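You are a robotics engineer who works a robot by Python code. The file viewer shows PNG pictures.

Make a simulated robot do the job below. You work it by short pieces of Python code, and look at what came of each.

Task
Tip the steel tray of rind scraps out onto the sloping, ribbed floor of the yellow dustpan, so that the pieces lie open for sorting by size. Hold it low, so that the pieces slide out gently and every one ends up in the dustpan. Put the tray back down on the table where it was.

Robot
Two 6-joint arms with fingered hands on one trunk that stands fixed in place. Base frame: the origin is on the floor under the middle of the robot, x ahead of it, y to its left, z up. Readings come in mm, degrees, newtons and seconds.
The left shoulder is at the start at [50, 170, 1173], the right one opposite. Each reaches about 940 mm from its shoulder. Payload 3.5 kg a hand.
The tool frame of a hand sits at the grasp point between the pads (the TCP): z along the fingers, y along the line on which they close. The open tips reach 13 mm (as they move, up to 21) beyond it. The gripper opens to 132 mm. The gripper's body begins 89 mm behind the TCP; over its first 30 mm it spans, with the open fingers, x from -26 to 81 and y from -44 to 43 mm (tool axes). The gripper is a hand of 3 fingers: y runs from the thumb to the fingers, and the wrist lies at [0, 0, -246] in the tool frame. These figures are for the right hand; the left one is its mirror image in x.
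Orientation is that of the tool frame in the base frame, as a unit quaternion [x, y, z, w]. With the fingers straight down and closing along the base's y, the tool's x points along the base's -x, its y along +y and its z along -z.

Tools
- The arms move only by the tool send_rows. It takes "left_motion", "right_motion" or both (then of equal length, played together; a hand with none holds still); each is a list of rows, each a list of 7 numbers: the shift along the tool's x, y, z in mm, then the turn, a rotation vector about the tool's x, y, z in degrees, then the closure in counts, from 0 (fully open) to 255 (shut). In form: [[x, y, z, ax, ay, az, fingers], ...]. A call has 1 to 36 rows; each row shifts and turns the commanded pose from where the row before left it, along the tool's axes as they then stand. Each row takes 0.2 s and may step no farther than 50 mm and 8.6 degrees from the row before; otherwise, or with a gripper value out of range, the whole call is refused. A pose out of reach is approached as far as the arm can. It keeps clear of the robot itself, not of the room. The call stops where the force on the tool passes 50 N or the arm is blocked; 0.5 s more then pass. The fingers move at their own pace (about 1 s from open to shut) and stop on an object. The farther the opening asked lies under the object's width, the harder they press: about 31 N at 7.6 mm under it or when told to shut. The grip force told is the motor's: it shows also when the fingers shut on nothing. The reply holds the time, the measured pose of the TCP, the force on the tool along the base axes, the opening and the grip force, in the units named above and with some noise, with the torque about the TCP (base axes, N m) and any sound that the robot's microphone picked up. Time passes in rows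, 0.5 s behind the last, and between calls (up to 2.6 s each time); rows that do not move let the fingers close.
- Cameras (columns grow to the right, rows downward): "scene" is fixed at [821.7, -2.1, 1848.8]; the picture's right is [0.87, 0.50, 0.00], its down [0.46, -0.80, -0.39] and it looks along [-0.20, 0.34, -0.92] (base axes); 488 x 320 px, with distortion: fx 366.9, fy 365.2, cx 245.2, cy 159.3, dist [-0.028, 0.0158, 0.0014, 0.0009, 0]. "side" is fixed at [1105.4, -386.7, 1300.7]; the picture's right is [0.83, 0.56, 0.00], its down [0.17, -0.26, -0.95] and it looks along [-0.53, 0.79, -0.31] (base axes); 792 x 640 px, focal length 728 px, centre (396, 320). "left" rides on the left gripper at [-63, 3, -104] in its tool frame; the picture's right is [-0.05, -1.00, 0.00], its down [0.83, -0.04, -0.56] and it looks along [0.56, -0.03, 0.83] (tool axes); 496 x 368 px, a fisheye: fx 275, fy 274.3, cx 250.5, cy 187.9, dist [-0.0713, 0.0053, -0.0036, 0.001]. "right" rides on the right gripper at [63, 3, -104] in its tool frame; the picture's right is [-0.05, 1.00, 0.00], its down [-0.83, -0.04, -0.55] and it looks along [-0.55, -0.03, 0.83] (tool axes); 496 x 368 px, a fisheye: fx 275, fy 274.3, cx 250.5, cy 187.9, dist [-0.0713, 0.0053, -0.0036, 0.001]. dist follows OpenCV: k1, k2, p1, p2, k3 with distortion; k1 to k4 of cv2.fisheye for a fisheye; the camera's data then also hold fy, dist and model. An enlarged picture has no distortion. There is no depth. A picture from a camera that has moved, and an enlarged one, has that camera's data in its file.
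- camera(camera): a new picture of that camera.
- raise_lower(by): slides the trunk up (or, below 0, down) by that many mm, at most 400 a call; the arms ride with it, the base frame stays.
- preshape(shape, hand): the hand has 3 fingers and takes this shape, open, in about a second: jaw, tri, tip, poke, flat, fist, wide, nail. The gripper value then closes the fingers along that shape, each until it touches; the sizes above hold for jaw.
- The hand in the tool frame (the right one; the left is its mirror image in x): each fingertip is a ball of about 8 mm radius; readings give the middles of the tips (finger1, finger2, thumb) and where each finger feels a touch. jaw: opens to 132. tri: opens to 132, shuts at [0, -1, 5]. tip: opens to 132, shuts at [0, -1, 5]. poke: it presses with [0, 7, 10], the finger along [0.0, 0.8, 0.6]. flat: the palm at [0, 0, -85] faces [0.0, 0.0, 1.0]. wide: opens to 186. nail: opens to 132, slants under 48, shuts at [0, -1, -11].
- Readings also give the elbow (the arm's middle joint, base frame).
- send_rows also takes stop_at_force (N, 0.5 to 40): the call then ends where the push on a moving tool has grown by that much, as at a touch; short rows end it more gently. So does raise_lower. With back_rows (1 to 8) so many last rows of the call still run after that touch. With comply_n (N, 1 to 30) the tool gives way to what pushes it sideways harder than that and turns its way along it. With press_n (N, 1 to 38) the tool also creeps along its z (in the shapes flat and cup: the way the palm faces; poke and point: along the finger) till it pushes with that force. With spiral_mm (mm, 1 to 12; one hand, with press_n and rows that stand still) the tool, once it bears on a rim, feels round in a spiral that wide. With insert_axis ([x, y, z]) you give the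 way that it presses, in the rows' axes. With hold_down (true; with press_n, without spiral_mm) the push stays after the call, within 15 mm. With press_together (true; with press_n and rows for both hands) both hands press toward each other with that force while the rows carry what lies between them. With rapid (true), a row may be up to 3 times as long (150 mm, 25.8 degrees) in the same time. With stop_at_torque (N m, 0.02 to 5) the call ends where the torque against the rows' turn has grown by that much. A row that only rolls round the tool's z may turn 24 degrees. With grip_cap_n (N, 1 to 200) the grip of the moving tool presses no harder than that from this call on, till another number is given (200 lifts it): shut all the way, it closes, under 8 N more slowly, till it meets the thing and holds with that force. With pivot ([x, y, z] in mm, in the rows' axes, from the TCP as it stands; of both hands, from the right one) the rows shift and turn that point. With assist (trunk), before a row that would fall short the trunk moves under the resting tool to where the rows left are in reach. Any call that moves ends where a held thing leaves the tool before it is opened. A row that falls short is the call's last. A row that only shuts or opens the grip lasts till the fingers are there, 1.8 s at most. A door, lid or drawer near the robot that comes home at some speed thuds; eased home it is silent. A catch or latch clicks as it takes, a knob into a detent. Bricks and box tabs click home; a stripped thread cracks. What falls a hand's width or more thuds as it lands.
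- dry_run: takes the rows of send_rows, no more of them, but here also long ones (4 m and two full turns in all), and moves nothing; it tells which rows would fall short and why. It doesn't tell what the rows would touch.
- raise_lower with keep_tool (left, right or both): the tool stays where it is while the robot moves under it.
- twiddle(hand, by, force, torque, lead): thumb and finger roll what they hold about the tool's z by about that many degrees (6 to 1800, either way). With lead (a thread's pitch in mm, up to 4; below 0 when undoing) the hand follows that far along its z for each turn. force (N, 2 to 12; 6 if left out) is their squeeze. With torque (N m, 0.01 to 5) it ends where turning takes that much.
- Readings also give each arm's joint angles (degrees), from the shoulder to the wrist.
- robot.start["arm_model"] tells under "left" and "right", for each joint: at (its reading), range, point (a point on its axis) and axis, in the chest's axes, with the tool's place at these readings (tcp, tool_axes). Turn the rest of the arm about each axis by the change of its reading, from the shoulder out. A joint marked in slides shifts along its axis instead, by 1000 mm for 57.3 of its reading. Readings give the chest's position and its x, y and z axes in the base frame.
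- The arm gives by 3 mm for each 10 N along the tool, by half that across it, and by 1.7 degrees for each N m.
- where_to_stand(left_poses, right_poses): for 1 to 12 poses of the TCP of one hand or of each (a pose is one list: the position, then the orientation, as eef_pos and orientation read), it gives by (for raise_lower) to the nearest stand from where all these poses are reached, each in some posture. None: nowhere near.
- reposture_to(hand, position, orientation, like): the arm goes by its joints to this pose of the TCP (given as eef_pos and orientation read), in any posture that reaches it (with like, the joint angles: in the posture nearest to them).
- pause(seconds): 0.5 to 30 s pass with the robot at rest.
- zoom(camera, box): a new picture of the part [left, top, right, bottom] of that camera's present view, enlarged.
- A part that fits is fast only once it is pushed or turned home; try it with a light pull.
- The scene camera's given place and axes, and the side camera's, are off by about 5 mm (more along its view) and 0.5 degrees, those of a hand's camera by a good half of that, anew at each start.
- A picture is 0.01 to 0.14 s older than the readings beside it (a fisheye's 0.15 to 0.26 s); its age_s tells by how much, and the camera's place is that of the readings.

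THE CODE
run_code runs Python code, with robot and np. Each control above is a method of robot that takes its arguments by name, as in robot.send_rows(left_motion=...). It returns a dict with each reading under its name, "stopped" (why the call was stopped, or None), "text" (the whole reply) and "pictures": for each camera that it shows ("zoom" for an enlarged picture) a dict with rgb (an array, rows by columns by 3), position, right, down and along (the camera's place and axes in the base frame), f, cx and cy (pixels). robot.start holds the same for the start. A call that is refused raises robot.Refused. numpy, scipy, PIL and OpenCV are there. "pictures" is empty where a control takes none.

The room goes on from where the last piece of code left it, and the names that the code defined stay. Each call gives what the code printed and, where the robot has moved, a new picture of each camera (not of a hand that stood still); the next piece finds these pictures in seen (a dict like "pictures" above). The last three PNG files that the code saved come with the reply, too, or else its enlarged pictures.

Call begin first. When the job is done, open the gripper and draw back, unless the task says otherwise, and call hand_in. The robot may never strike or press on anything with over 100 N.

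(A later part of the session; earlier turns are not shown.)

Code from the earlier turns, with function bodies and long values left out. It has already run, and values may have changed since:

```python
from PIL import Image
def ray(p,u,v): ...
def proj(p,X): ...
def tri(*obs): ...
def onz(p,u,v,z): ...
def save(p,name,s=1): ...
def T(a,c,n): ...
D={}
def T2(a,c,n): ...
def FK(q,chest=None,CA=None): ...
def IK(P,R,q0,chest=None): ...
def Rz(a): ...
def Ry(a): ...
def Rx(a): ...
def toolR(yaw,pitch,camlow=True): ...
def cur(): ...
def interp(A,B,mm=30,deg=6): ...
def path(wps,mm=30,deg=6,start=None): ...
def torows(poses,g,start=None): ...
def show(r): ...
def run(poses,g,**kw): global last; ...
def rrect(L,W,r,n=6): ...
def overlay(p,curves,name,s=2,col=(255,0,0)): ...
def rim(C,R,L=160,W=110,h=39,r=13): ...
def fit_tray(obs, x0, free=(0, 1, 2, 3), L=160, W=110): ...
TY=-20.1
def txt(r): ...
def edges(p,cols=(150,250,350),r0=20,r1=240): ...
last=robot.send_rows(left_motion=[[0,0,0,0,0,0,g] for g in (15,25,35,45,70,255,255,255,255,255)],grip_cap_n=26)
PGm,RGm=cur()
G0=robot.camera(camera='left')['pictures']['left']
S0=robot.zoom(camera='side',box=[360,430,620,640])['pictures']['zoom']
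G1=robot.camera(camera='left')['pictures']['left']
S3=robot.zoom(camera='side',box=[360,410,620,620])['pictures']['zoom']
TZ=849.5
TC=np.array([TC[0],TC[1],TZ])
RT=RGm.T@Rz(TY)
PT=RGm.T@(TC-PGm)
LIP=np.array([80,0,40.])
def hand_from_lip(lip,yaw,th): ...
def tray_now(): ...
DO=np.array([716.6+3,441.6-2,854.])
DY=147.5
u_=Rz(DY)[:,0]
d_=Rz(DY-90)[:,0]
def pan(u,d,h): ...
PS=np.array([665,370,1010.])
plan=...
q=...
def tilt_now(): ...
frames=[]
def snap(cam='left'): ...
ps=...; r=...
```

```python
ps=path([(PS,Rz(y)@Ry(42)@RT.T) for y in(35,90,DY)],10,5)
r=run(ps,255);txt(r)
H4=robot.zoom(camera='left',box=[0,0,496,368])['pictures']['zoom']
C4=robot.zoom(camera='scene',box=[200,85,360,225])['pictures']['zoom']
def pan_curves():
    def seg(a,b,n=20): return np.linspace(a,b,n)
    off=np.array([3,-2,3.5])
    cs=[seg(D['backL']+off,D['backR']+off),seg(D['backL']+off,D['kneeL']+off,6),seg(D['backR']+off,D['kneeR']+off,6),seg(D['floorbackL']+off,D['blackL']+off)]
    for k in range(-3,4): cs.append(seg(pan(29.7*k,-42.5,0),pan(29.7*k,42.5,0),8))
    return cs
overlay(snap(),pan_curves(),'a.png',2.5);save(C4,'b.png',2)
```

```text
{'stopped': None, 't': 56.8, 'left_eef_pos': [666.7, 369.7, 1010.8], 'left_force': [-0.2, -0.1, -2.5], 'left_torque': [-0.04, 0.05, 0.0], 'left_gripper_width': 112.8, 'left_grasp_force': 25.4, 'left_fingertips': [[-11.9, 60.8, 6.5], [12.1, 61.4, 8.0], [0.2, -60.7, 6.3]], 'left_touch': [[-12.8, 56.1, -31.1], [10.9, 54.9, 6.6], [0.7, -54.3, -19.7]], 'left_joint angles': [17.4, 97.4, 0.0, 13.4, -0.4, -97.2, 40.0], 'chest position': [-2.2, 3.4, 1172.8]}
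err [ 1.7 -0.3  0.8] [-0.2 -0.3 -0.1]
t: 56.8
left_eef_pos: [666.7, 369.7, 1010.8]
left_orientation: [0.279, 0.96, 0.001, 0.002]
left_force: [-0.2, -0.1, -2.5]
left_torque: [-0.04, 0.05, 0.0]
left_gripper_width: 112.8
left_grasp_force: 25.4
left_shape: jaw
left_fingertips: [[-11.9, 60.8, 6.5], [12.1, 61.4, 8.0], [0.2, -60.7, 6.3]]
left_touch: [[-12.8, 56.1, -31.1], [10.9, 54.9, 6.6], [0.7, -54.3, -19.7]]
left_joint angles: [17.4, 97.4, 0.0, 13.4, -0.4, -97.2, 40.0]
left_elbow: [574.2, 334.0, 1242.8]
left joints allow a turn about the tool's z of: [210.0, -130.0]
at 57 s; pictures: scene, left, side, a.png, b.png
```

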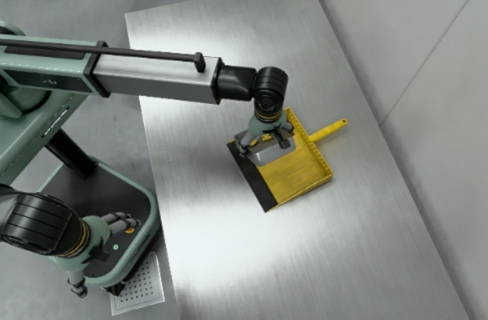

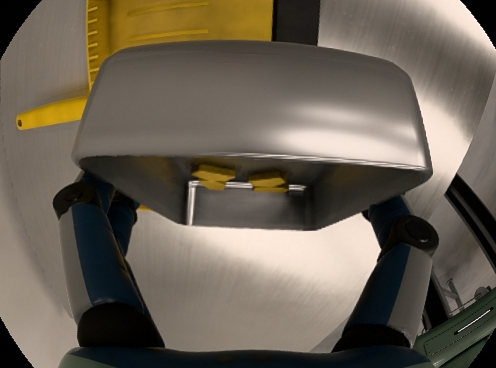

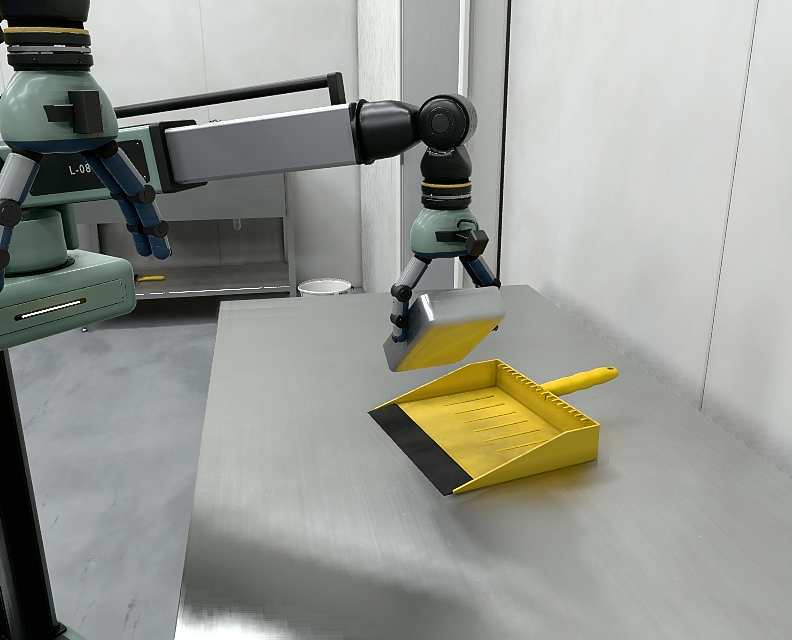

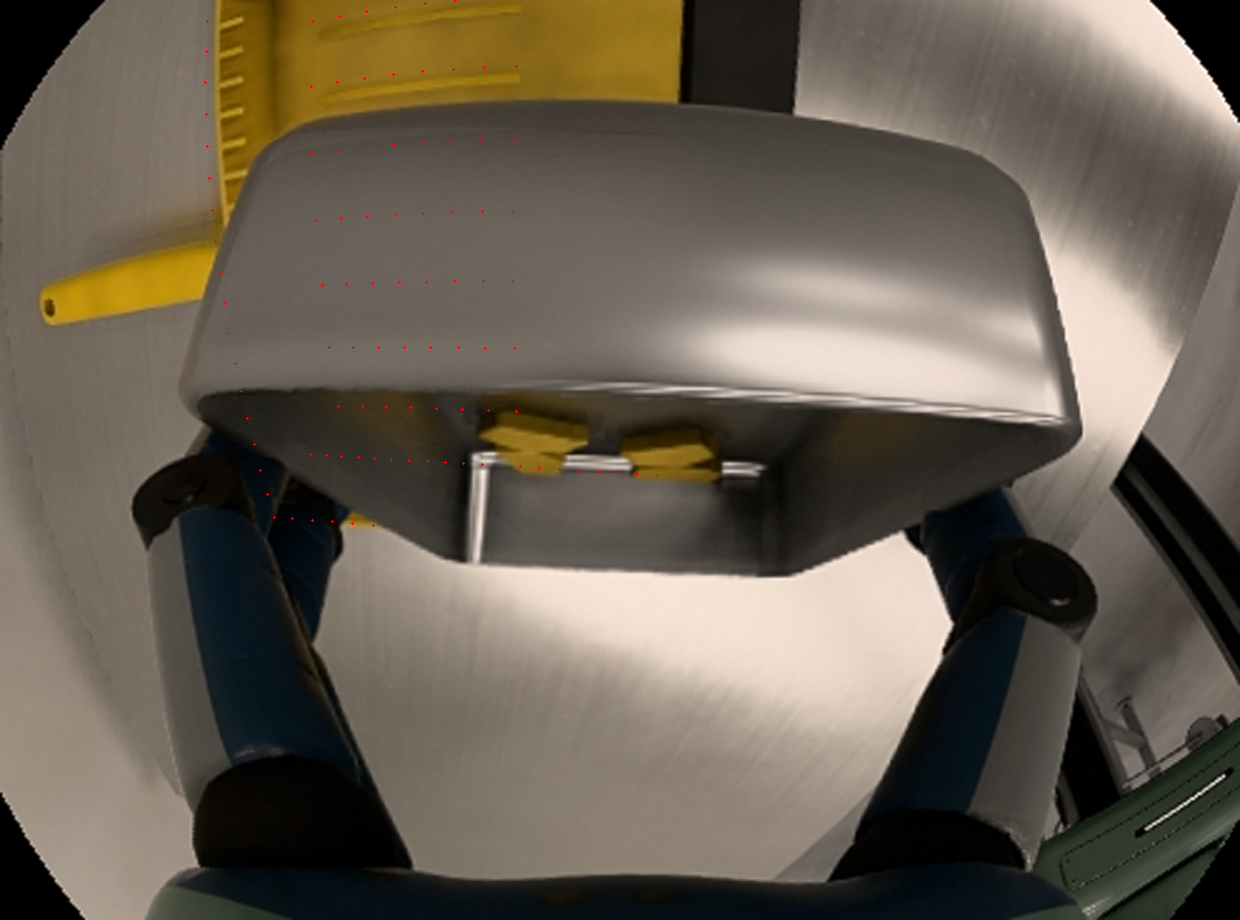

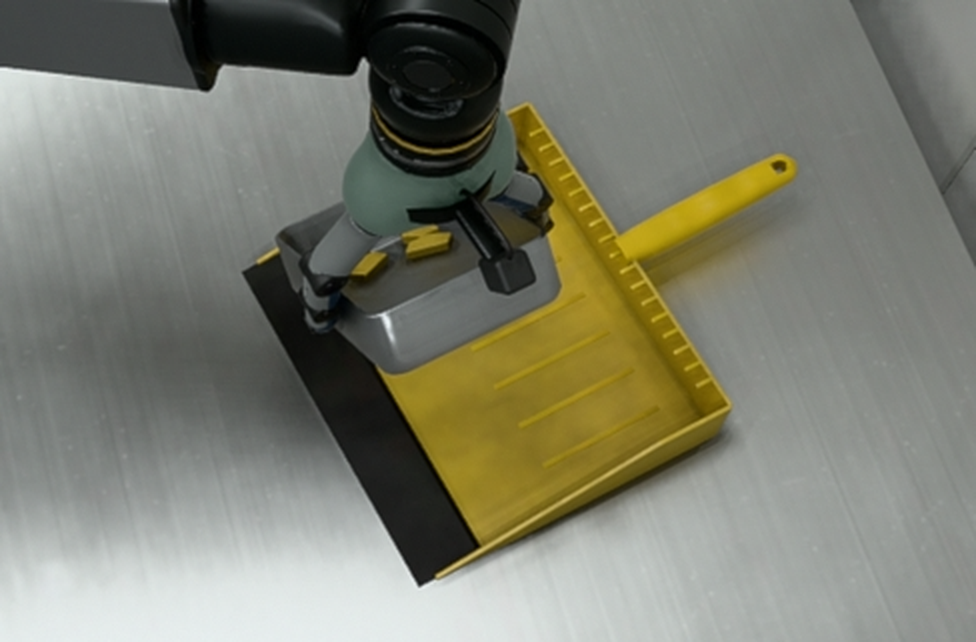

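```python
DO=DO-3.5*d_+3*u_
def lipinfo():
    C,R=tray_now();l=C+R@LIP-DO
    pts=np.vstack([rim(C,R),rim(C,R,h=6)])
    print('lip u,d,h',np.array([l@u_,l@d_,l[2]]),'tilt %.1f'%tilt_now(),'lowest above floor %.1f'%(pts[:,2].min()-DO[2]),'roll %.1f'%np.degrees(np.arcsin(R[2,1])))
lipinfo()
wps=[hand_from_lip(pan(u,d,h),DY,th) for u,d,h,th in[(62,-52,82,54),(30,-20,62,63),(18,-14,46,66)]]
q=np.array(last['left_joint angles'])
for P,R in wps:
    q,e=IK(P,R,q);print(q,e)
ps=path(wps,6,1.5)
r=run(ps+[ps[-1]],255,stop_at_force=4);lipinfo()
S5=robot.zoom(camera='side',box=[355,280,635,520])['pictures']['zoom']
C5=robot.zoom(camera='scene',box=[200,85,360,225])['pictures']['zoom']
overlay(snap(),pan_curves(),'a.png',2);overlay(S5,[rim(*tray_now())],'b.png',1.5);save(C5,'c.png',2)
```

```text
lip u,d,h [ 87.3 -83.4 100.3] tilt 42.4 lowest above floor 75.2 roll 0.0
[ 22.3  96.7   0.   13.4   9.5 -89.7  35.9] 3.3600376555490395e-13
[ 25.1  94.8   0.   14.2  17.5 -83.4  32.3] 2.616828385292098e-13
[ 25.7  93.2   0.   14.3  20.2 -80.5  30.9] 1.728065158900247e-10
{'stopped': None, 't': 61.1, 'left_eef_pos': [736.4, 406.3, 985.7], 'left_force': [-0.1, -0.3, -3.2], 'left_torque': [0.01, 0.08, -0.01], 'left_gripper_width': 112.7, 'left_grasp_force': 26.3, 'left_fingertips': [[-11.9, 60.8, 6.5], [12.1, 61.4, 8.0], [0.2, -60.7, 6.3]], 'left_touch': [[-12.9, 56.1, -31.3], [11.2, 55.4, 9.3], [0.3, -54.1, -19.8]], 'left_joint angles': [25.2, 93.4, 0.0, 14.4, 19.4, -80.8, 31.6], 'chest position': [-2.2, 3.6, 1172.8]}
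err [-1.1 -0.7  0.6] [0.3 0.5 0. ]
lip u,d,h [ 19.4 -15.2  47.1] tilt 65.4 lowest above floor 33.0 roll -0.0
at 61 s; pictures: scene, left, side, a.png, b.png, c.png
```

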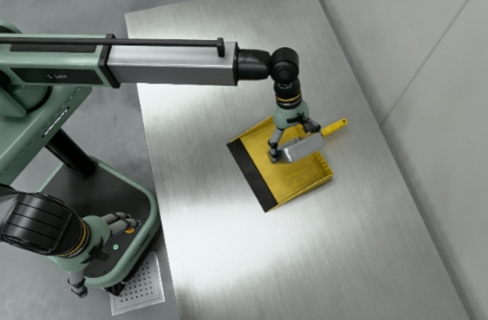

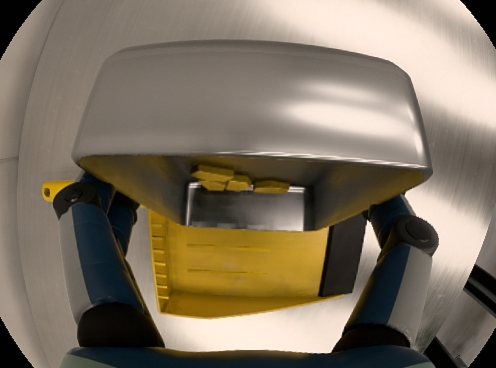

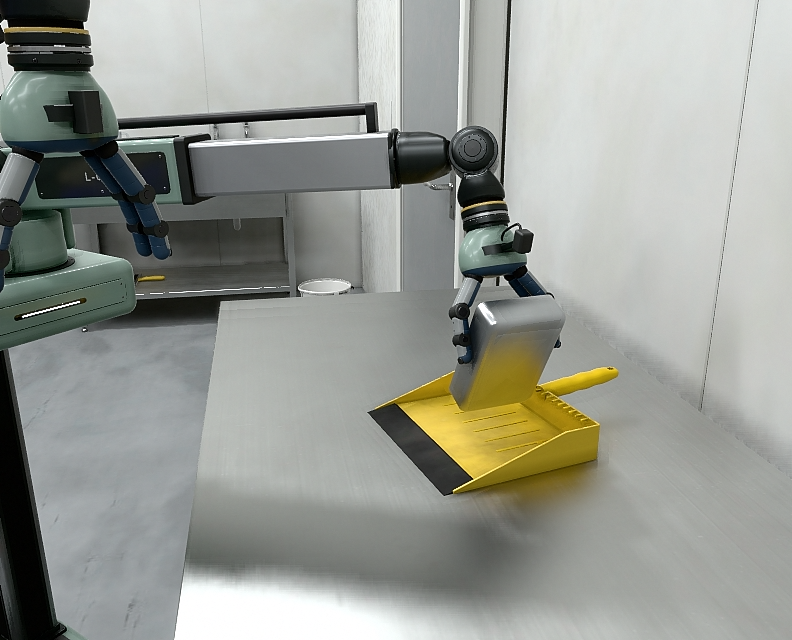

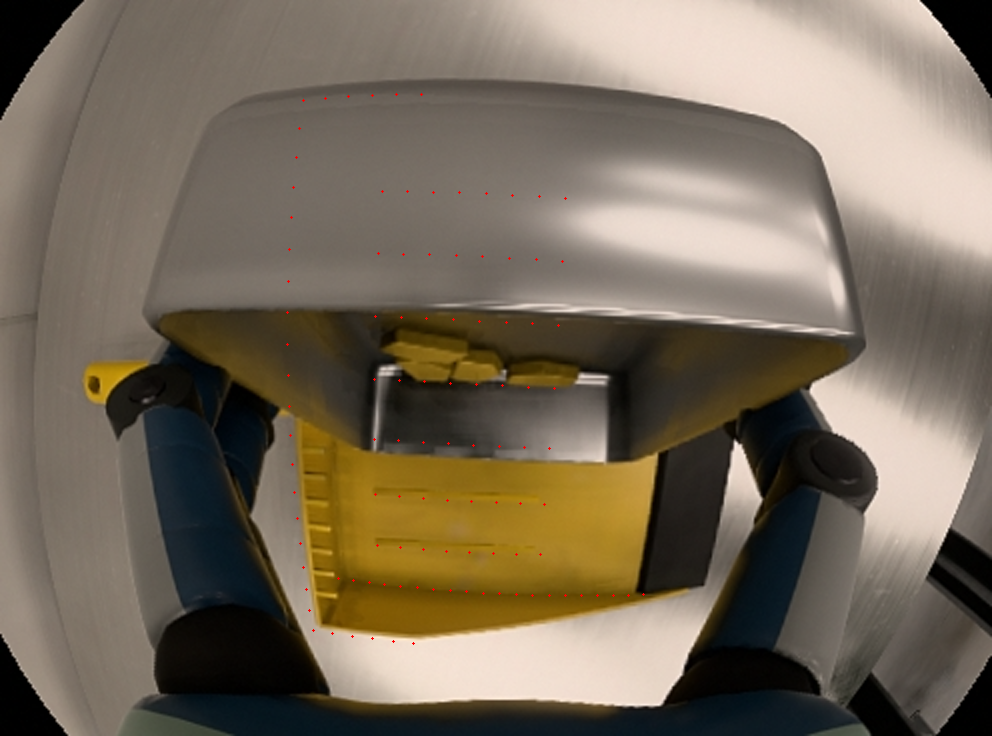

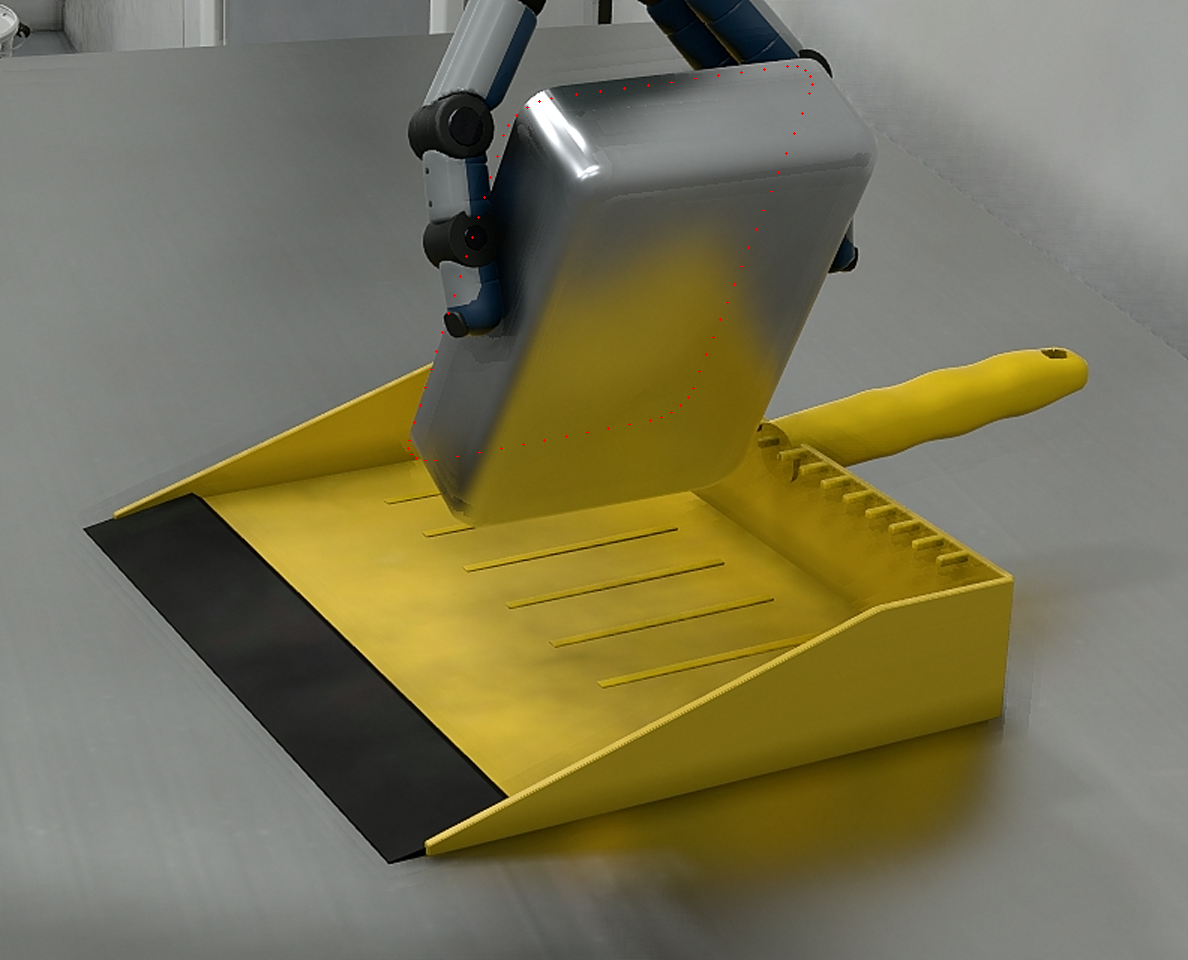

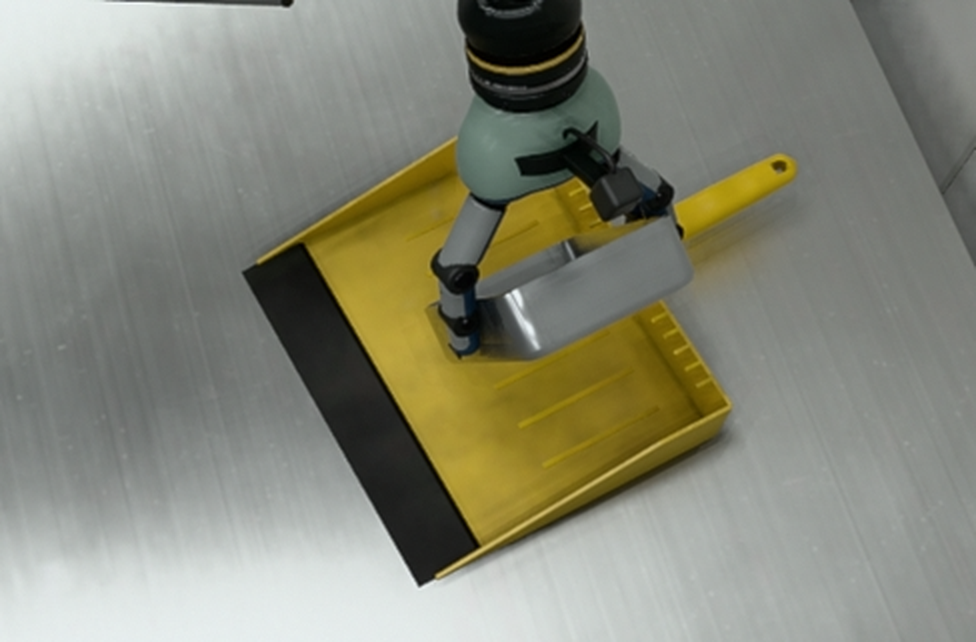

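```python
wps=[hand_from_lip(pan(u,d,h),DY,th) for u,d,h,th in[(12,-14,26,70),(6,-14,18,77),(0,-14,13,86)]]
ps=path(wps,3,1.2)
print(len(ps))
r=run(ps+[ps[-1]],255,stop_at_force=3.5);lipinfo()
S5=robot.zoom(camera='side',box=[355,280,635,520])['pictures']['zoom']
H5=robot.zoom(camera='left',box=[130,130,380,330])['pictures']['zoom']
save(H5,'a.png',2);save(S5,'b.png',1.5)
```

```text
20
{'stopped': None, 't': 65.6, 'left_eef_pos': [725.3, 415.3, 963.7], 'left_force': [0.6, 0.6, -1.8], 'left_torque': [0.03, 0.02, 0.02], 'left_gripper_width': 113.3, 'left_grasp_force': 25.8, 'left_fingertips': [[-11.7, 60.4, 7.2], [12.1, 59.8, 7.7], [0.1, -61.8, 6.1]], 'left_touch': [[-12.8, 55.4, -30.5], [11.6, 53.7, 8.2], [0.9, -54.6, -20.2]], 'left_joint angles': [32.0, 87.2, 0.0, 12.0, 41.4, -70.2, 17.2], 'chest position': [-2.3, 3.6, 1172.8]}
err [-0.1  0.6 -1.6] [-0.1 -0.3  0.1]
lip u,d,h [ -0.1 -13.4  11.3] tilt 86.3 lowest above floor 9.0 roll -0.1
at 66 s; pictures: scene, left, side, a.png, b.png
```

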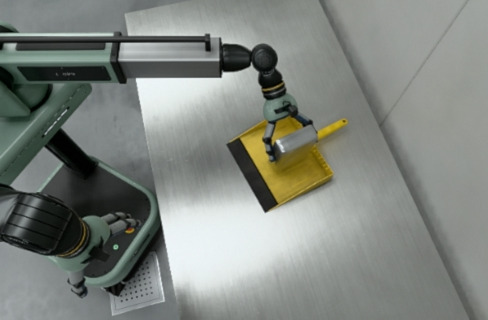

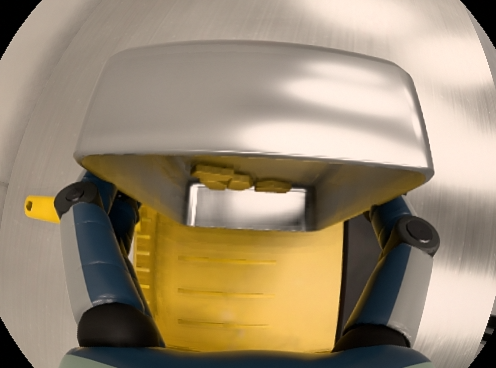

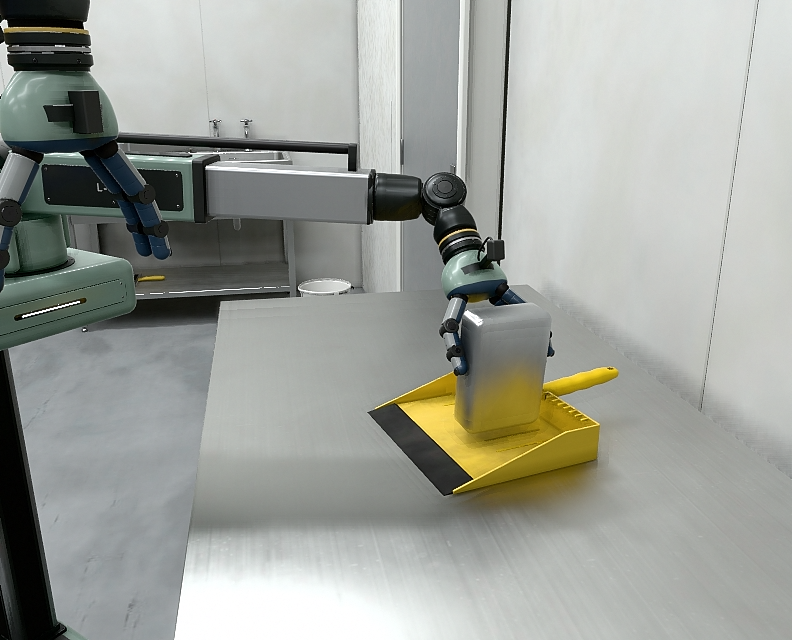

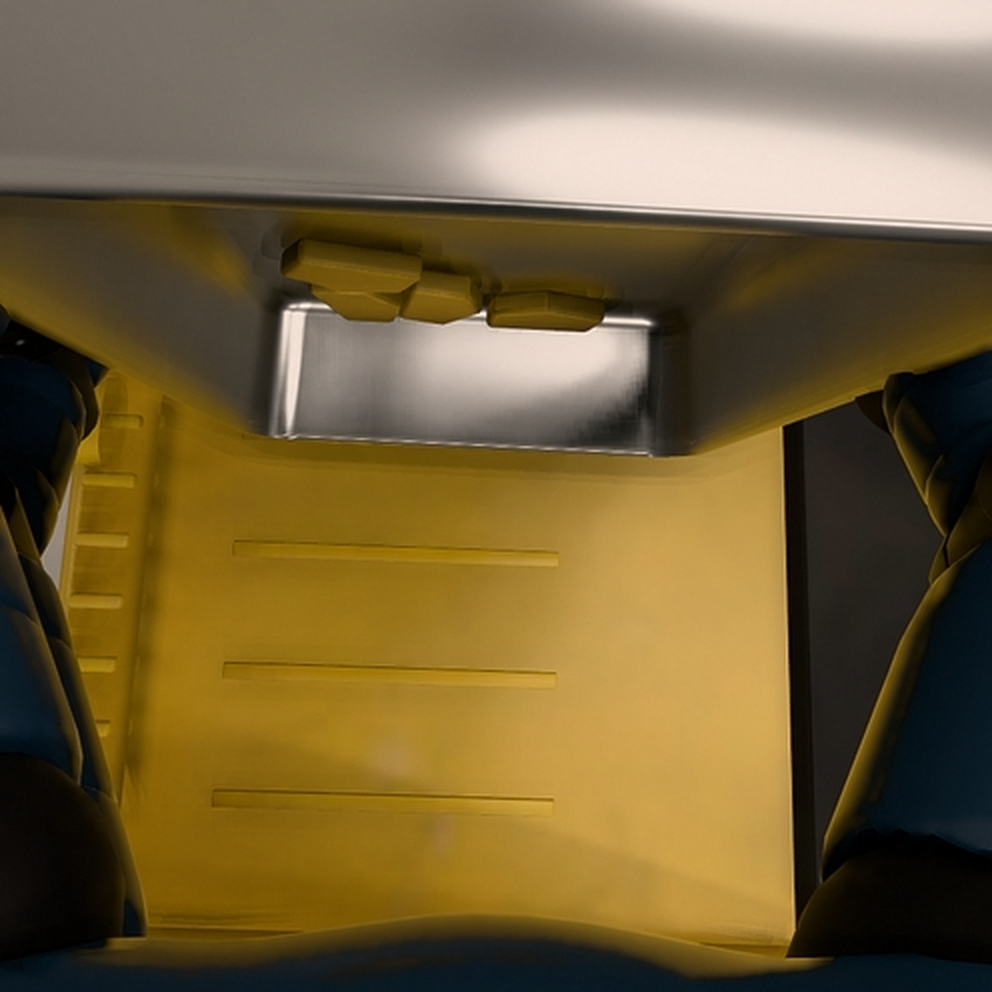

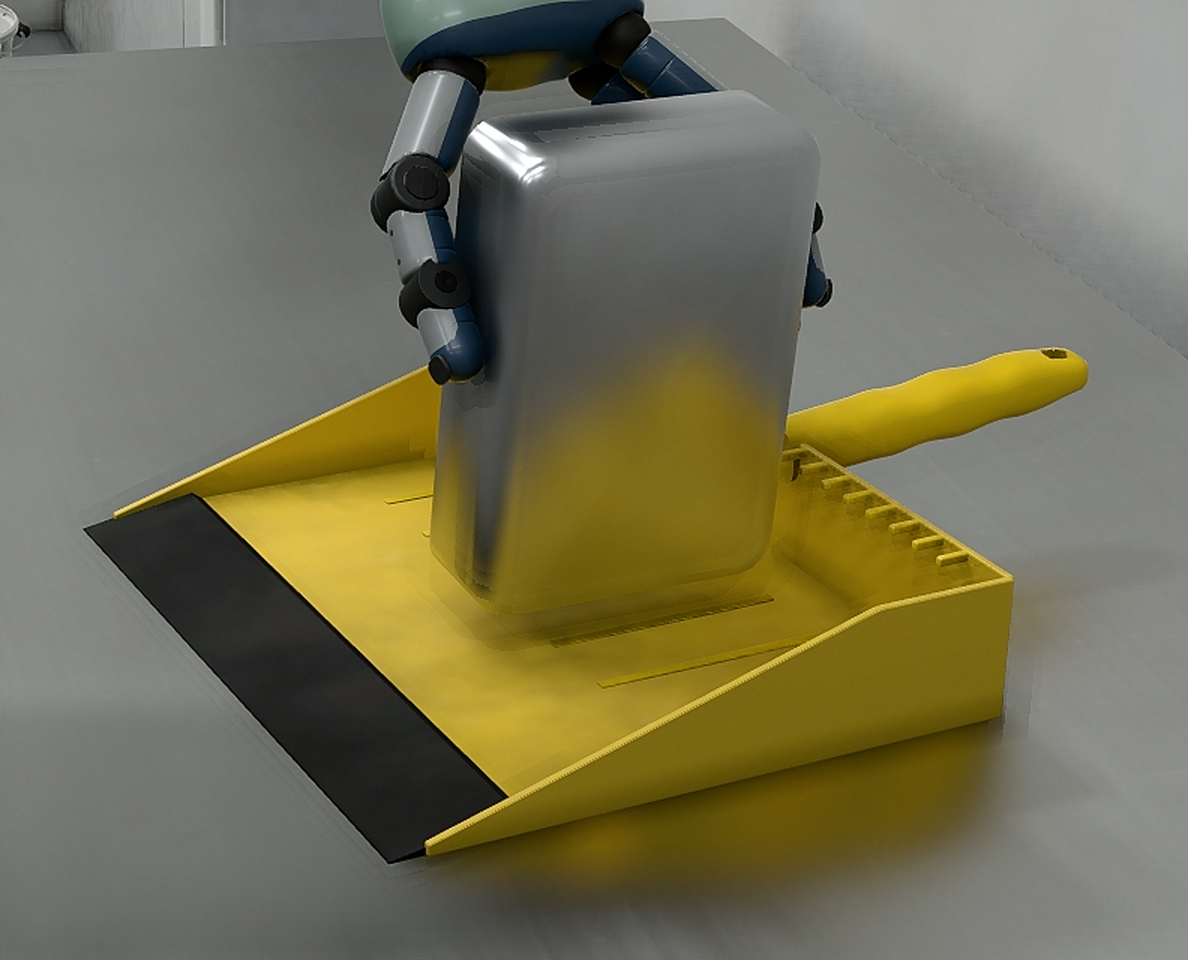

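```python
def sound(r):
    return [l for l in r['text'].split('\n') if not l.startswith(('left','right','chest','trunk','t:'))]
def pour(steps,mm=2.5,deg=1.0):
    frames=[]
    for u,d,h,th in steps:
        ps=path([hand_from_lip(pan(u,d,h),DY,th)],mm,deg)
        global last
        last=robot.send_rows(left_motion=torows(ps,255),stop_at_force=3.5)
        lipinfo();print('  ',last['left_force'],last['left_gripper_width'],sound(last))
        frames.append(snap()['rgb'][140:368,130:370])
        if last['stopped']:break
    im=np.hstack(frames).astype(np.uint8)
    s=min(3,1500/im.shape[1])
    Image.fromarray(im).resize((int(im.shape[1]*s),int(im.shape[0]*s)),Image.LANCZOS).save('a.png')
pour([(0,-14,11,92),(0,-14,10,98),(0,-14,10,104)])
H5=robot.zoom(camera='left',box=[130,130,380,368])['pictures']['zoom'];save(H5,'b.png',2)
```

```text
lip u,d,h [  1.  -15.7  10.9] tilt 91.8 lowest above floor 10.9 roll -0.1
   [0.3, -0.3, -2.3] 113.7 []
lip u,d,h [ -0.8 -11.2  10.7] tilt 97.8 lowest above floor 10.8 roll 0.0
   [-0.1, 0.1, -3.0] 113.7 []
lip u,d,h [ -1.1 -16.4   9.2] tilt 104.4 lowest above floor 9.4 roll 0.1
   [-0.9, -0.3, -2.3] 113.7 []
at 71 s; pictures: scene, left, side, a.png, b.png
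```

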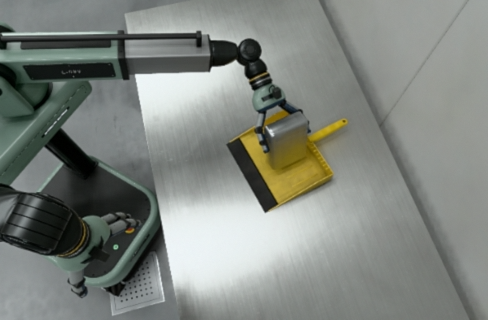

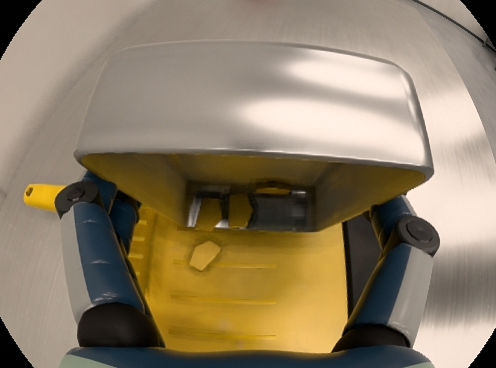

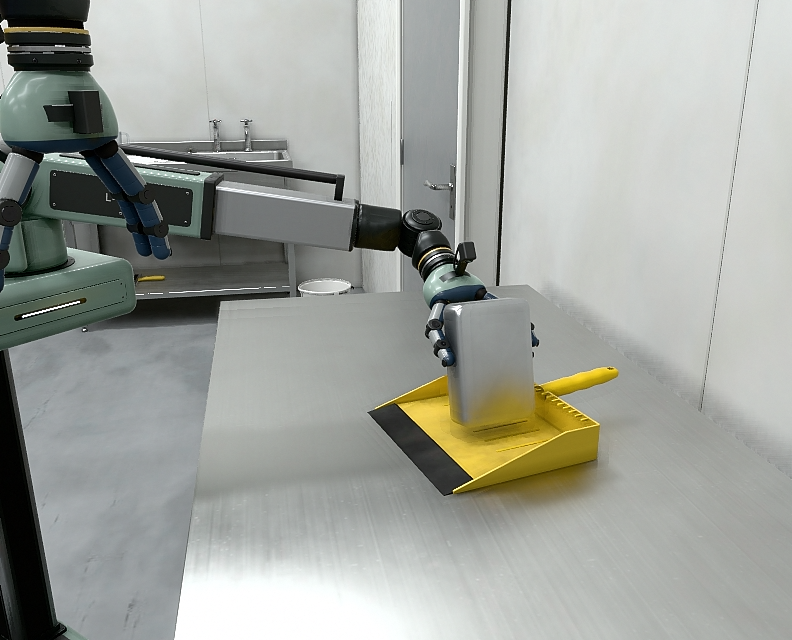

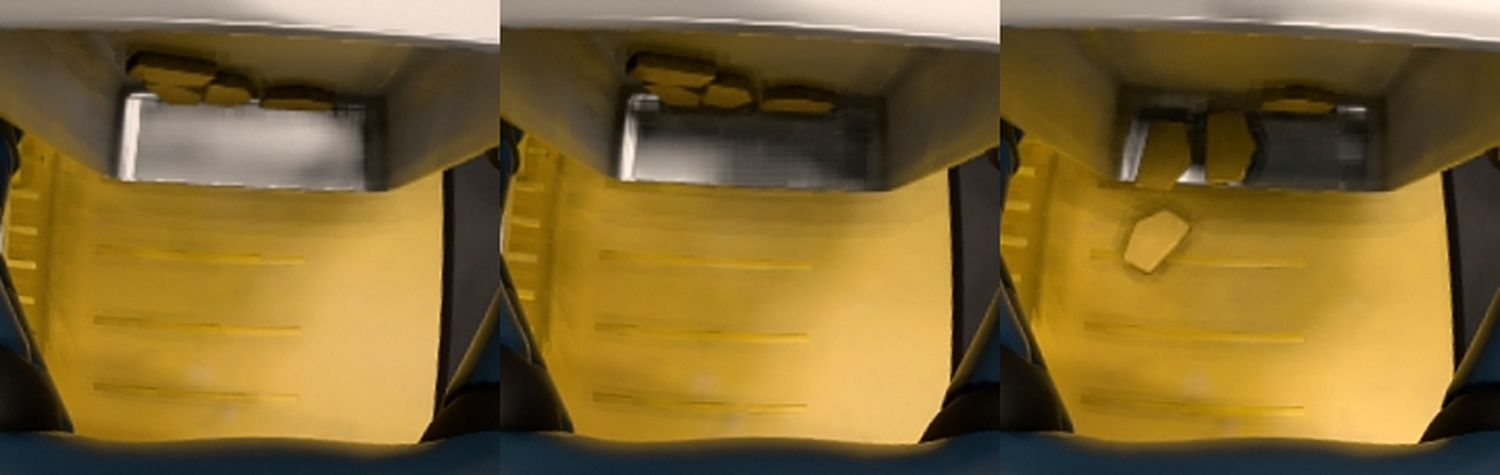

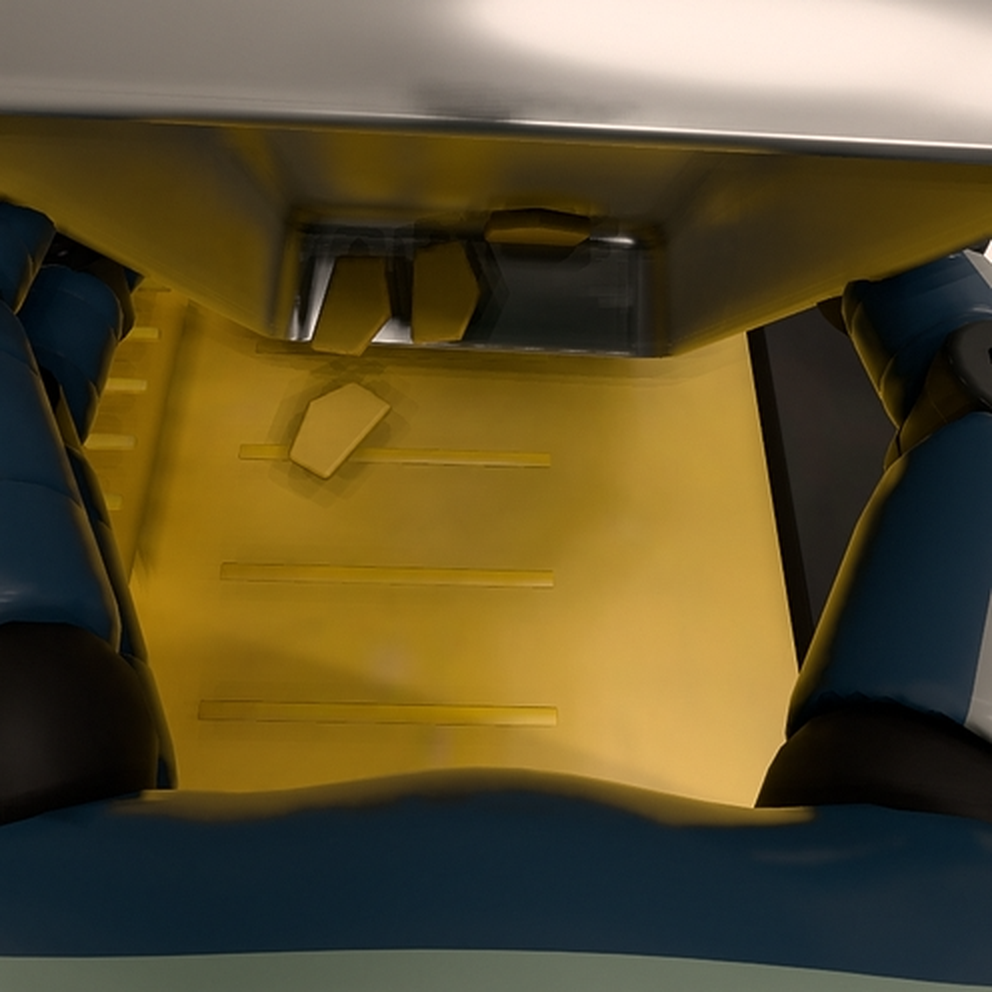

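```python
pour([(-26,-14,10,105),(-29,-14,10,110),(-32,-14,10,115)])
H5=robot.zoom(camera='left',box=[130,130,380,368])['pictures']['zoom'];save(H5,'b.png',2)
```

```text
lip u,d,h [-25.2  -9.7   9.6] tilt 105.2 lowest above floor 9.7 roll -0.2
   [0.0, 0.5, -1.5] 113.6 []
lip u,d,h [-29.4 -18.2  11. ] tilt 109.6 lowest above floor 11.1 roll 0.2
   [0.3, -0.3, -2.5] 113.6 []
lip u,d,h [-33.3 -11.5  10.3] tilt 115.0 lowest above floor 10.5 roll -0.2
   [0.4, 0.4, -1.8] 113.6 []
at 76 s; pictures: scene, left, side, a.png, b.png
```

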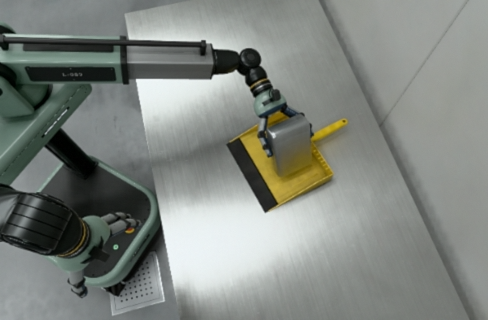

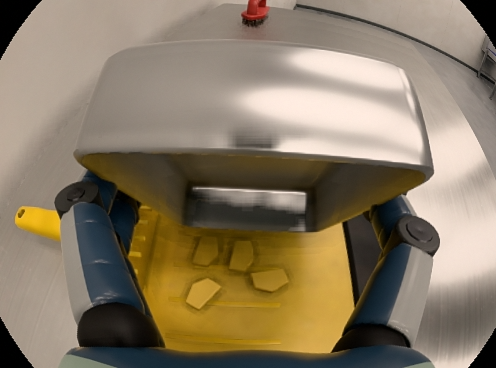

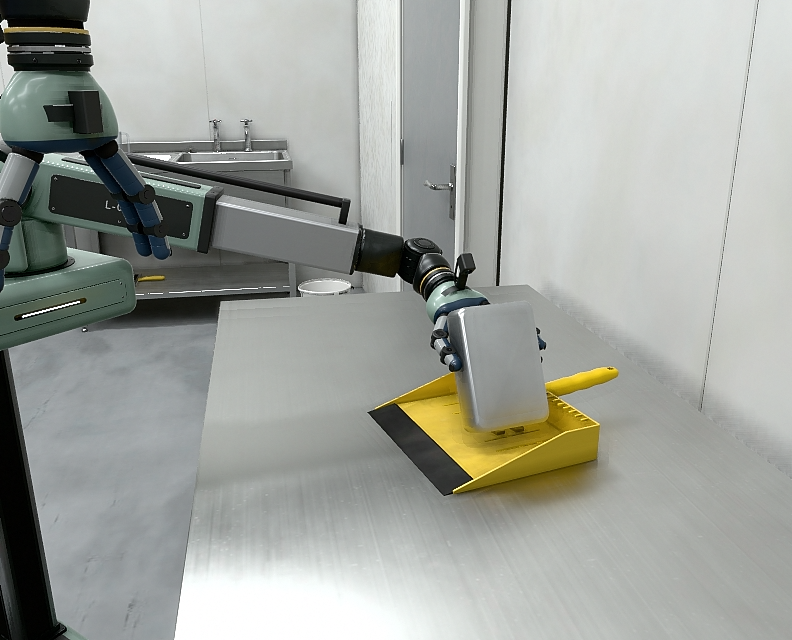

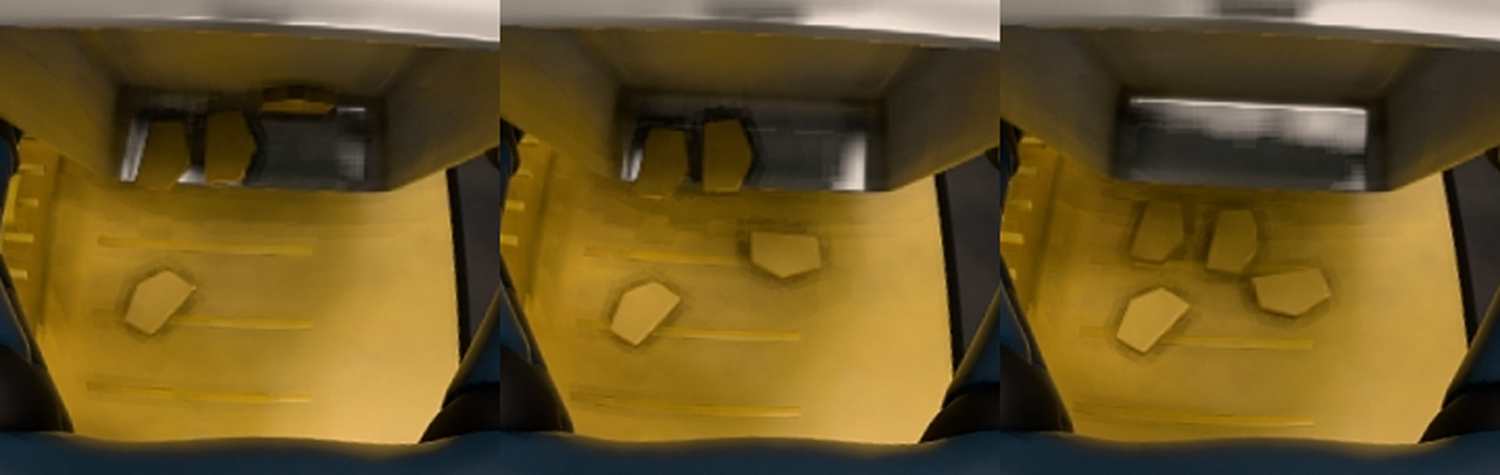

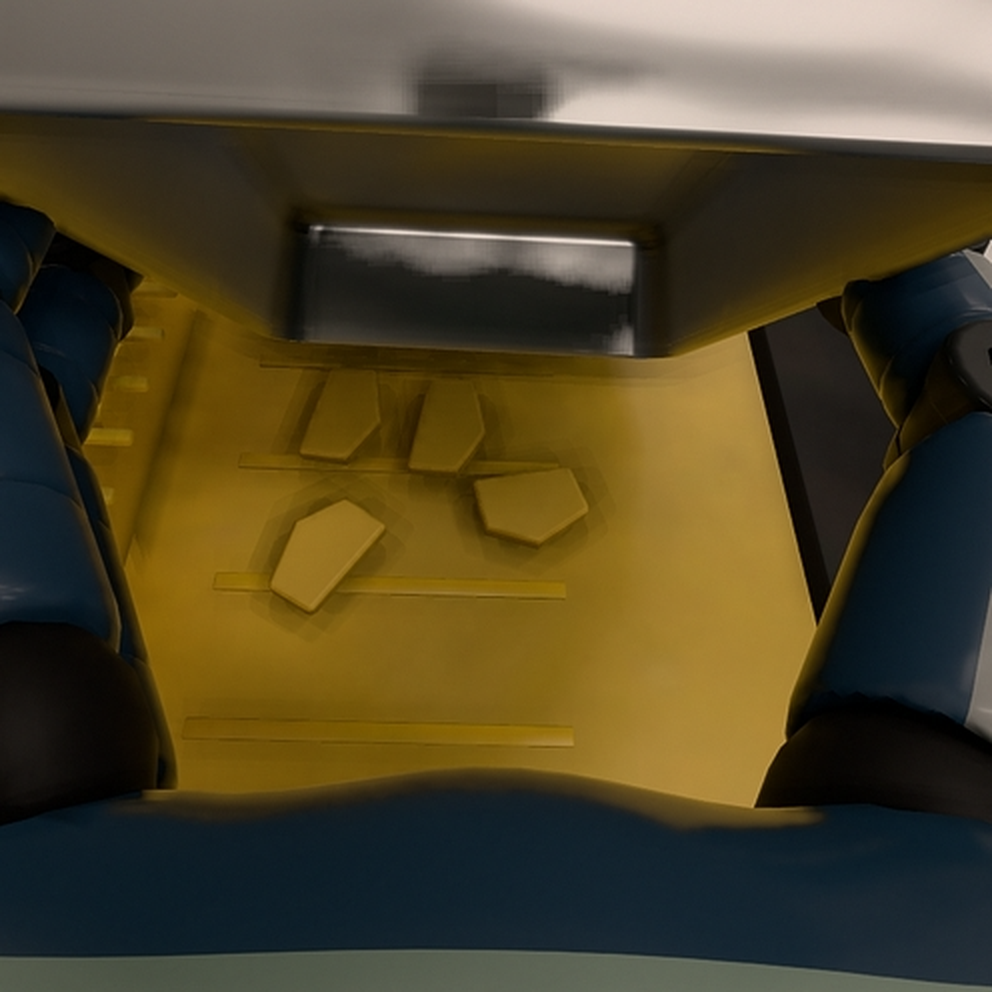

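```python
wps=[hand_from_lip(pan(u,d,h),DY,th) for u,d,h,th in[(-33,-14,45,113),(-10,-20,75,95),(30,-35,90,70),(62,-55,98,54)]]+[(PS,Rz(DY)@Ry(42)@RT.T)]
ps=path(wps,9,3);print(len(ps))
r=run(ps,255);lipinfo()
if not r['stopped']:
    ps=path([(PS,Rz(y)@Ry(42)@RT.T) for y in(90,35,TY)],10,6)
    r=run(ps,255)
if not r['stopped']:
    ps=path([(PS+[15,-20,0],RGm),(PGm+[0,0,110],RGm),(PGm+[0,0,30],RGm)],14,4)
    r=run(ps+[ps[-1]],255);txt(r)
G3=snap();print(edges(G0),edges(G3))
S6=robot.zoom(camera='side',box=[355,330,635,640])['pictures']['zoom']
```

```text
30
{'stopped': None, 't': 83.0, 'left_eef_pos': [662.4, 369.6, 1009.5], 'left_force': [-0.9, -0.8, -1.8], 'left_torque': [-0.03, -0.01, 0.0], 'left_gripper_width': 112.4, 'left_grasp_force': 26.3, 'left_fingertips': [[-11.4, 61.0, 7.4], [12.1, 59.8, 7.7], [0.1, -61.8, 6.1]], 'left_touch': [[-12.7, 55.8, -30.0], [10.8, 55.2, 8.0], [0.4, -55.4, -19.9]], 'left_joint angles': [17.6, 97.3, 0.0, 13.2, -0.3, -97.3, 40.1], 'chest position': [-2.3, 3.4, 1172.8]}
err [-2.6 -0.4 -0.5] [-0.1 -0.2  0. ]
lip u,d,h [ 91.  -85.9  99.2] tilt 42.2 lowest above floor 74.0 roll -0.0
{'stopped': None, 't': 89.4, 'left_eef_pos': [664.6, 369.4, 1009.8], 'left_force': [0.5, -1.2, -1.8], 'left_torque': [-0.01, -0.01, 0.03], 'left_gripper_width': 112.4, 'left_grasp_force': 25.9, 'left_fingertips': [[-11.4, 61.0, 7.4], [12.1, 59.8, 7.7], [0.1, -61.8, 6.1]], 'left_touch': [[-12.7, 55.2, -29.9], [10.6, 54.8, 8.0], [0.1, -54.9, -20.0]], 'left_joint angles': [17.9, 97.3, 0.0, 13.4, 0.4, -97.6, -127.5], 'chest position': [-2.2, 3.4, 1172.8]}
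err [-0.4 -0.6 -0.2] [-0.4  0.2  0.2]
{'stopped': None, 't': 96.4, 'left_eef_pos': [817.3, 182.7, 904.3], 'left_force': [-0.7, 0.6, -2.4], 'left_torque': [-0.01, 0.03, -0.01], 'left_gripper_width': 112.2, 'left_grasp_force': 25.8, 'left_fingertips': [[-12.4, 60.7, 6.5], [12.1, 59.8, 7.7], [0.1, -61.8, 6.1]], 'left_touch': [[-13.0, 56.1, -29.3], [11.4, 54.7, 7.5], [0.1, -55.0, -18.8]], 'left_joint angles': [6.2, 82.0, 0.0, 11.7, 24.6, -45.7, -128.2], 'chest position': [-2.2, 3.3, 1172.9]}
err [-3.4  0.2 -0.8] [ 0.3 -0.2 -0.4]
t: 96.4
left_eef_pos: [817.3, 182.7, 904.3]
left_orientation: [0.918, -0.166, 0.355, 0.063]
left_force: [-0.7, 0.6, -2.4]
left_torque: [-0.01, 0.03, -0.01]
left_gripper_width: 112.2
left_grasp_force: 25.8
left_shape: jaw
left_fingertips: [[-12.4, 60.7, 6.5], [12.1, 59.8, 7.7], [0.1, -61.8, 6.1]]
left_touch: [[-13.0, 56.1, -29.3], [11.4, 54.7, 7.5], [0.1, -55.0, -18.8]]
left_joint angles: [6.2, 82.0, 0.0, 11.7, 24.6, -45.7, -128.2]
left_elbow: [567.8, 226.6, 1098.7]
left joints allow a turn about the tool's z of: [40.0, -300.0]
[[151, 156, 208, 226], [152, 157, 184, 189, 226, 229], [162, 166, 215]] [[43, 145, 152], [151, 153, 156, 184, 189, 227, 230], [50, 159, 163, 216]]
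at 96 s; pictures: scene, left, side, 107_zoom.png
```

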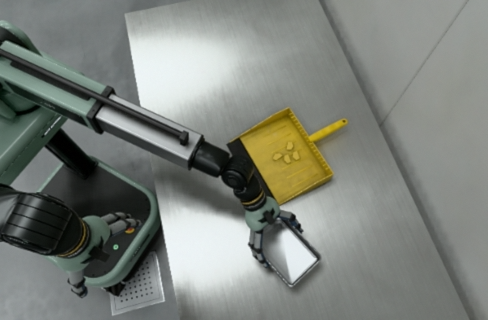

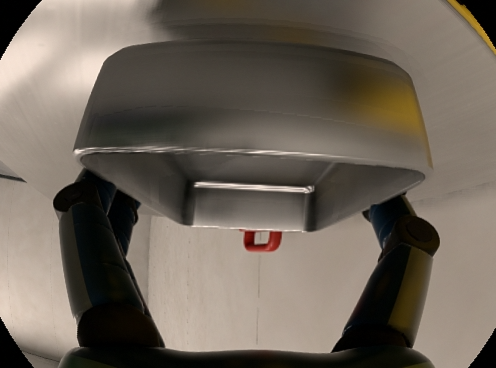

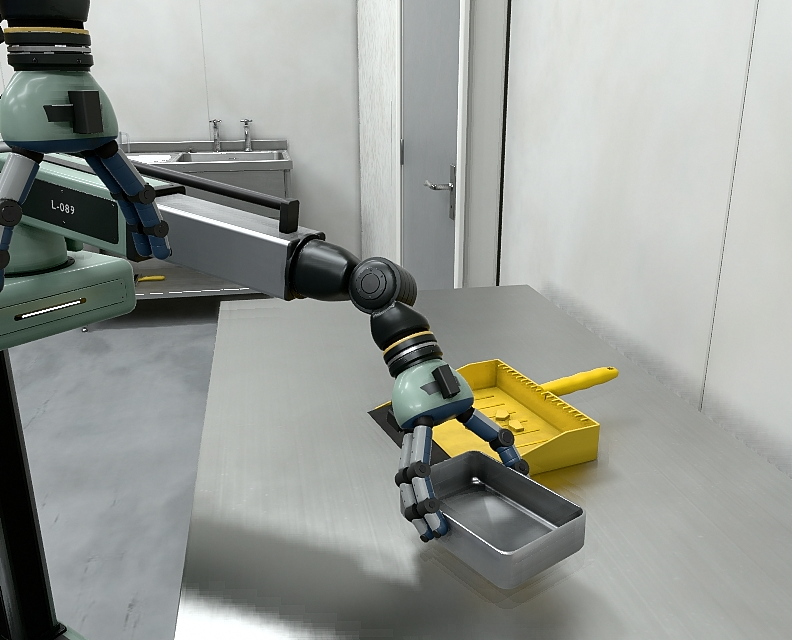

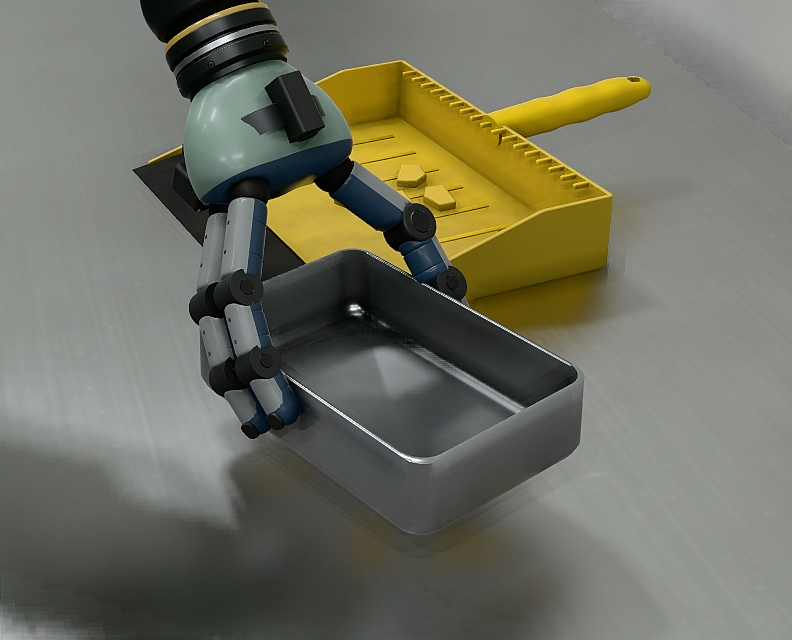

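```python
A=(PGm+[-1,0,8],RGm)
ps=path([A],4,2)+path([(PGm+[-1,0,-3],RGm)],1,2,start=A)
r=run(ps+[ps[-1]]*2,255,stop_at_force=3)
last=robot.pause(seconds=0.7);txt(last)
S6=robot.zoom(camera='side',box=[380,450,620,640])['pictures']['zoom']
```

```text
{'stopped': "stopped in row 17 (left hand): the force on the tool changed by as much as was asked; the commanded pose now lies on the row's line, as far along as the tool got", 't': 100.3, 'left_eef_pos': [819.5, 182.5, 875.2], 'left_force': [1.3, 0.4, -0.4], 'left_torque': [-0.05, 0.09, 0.03], 'left_gripper_width': 112.1, 'left_grasp_force': 26.3, 'left_fingertips': [[-12.4, 60.7, 6.5], [12.1, 59.8, 7.7], [0.1, -61.8, 6.1]], 'left_touch': [[-12.9, 56.2, -30.0], [10.6, 54.6, 7.9], [-0.2, -55.3, -19.8]], 'left_joint angles': [6.2, 79.6, 0.0, 12.2, 25.3, -43.9, -128.7], 'chest position': [-2.3, 3.2, 1172.8]}
err [-0.2  0.   3.1] [-0.   0.4  0.2]
t: 101.0
left_eef_pos: [819.5, 182.4, 875.3]
left_orientation: [0.92, -0.16, 0.351, 0.064]
left_force: [0.1, 0.4, -0.1]
left_mean force: [0.11, 0.08, -0.59]
left_torque: [-0.02, 0.05, -0.01]
left_gripper_width: 112.1
left_grasp_force: 25.8
left_shape: jaw
left_fingertips: [[-12.4, 60.7, 6.5], [12.1, 59.8, 7.7], [0.1, -61.8, 6.1]]
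left_touch: [[-12.9, 55.6, -29.6], [10.7, 55.8, 7.3], [-0.6, -53.3, -19.6]]
left_joint angles: [6.1, 79.6, 0.0, 12.2, 25.3, -43.8, -128.7]
left_elbow: [570.0, 224.0, 1075.1]
at 101 s; pictures: scene, left, side, 111_zoom.png
```

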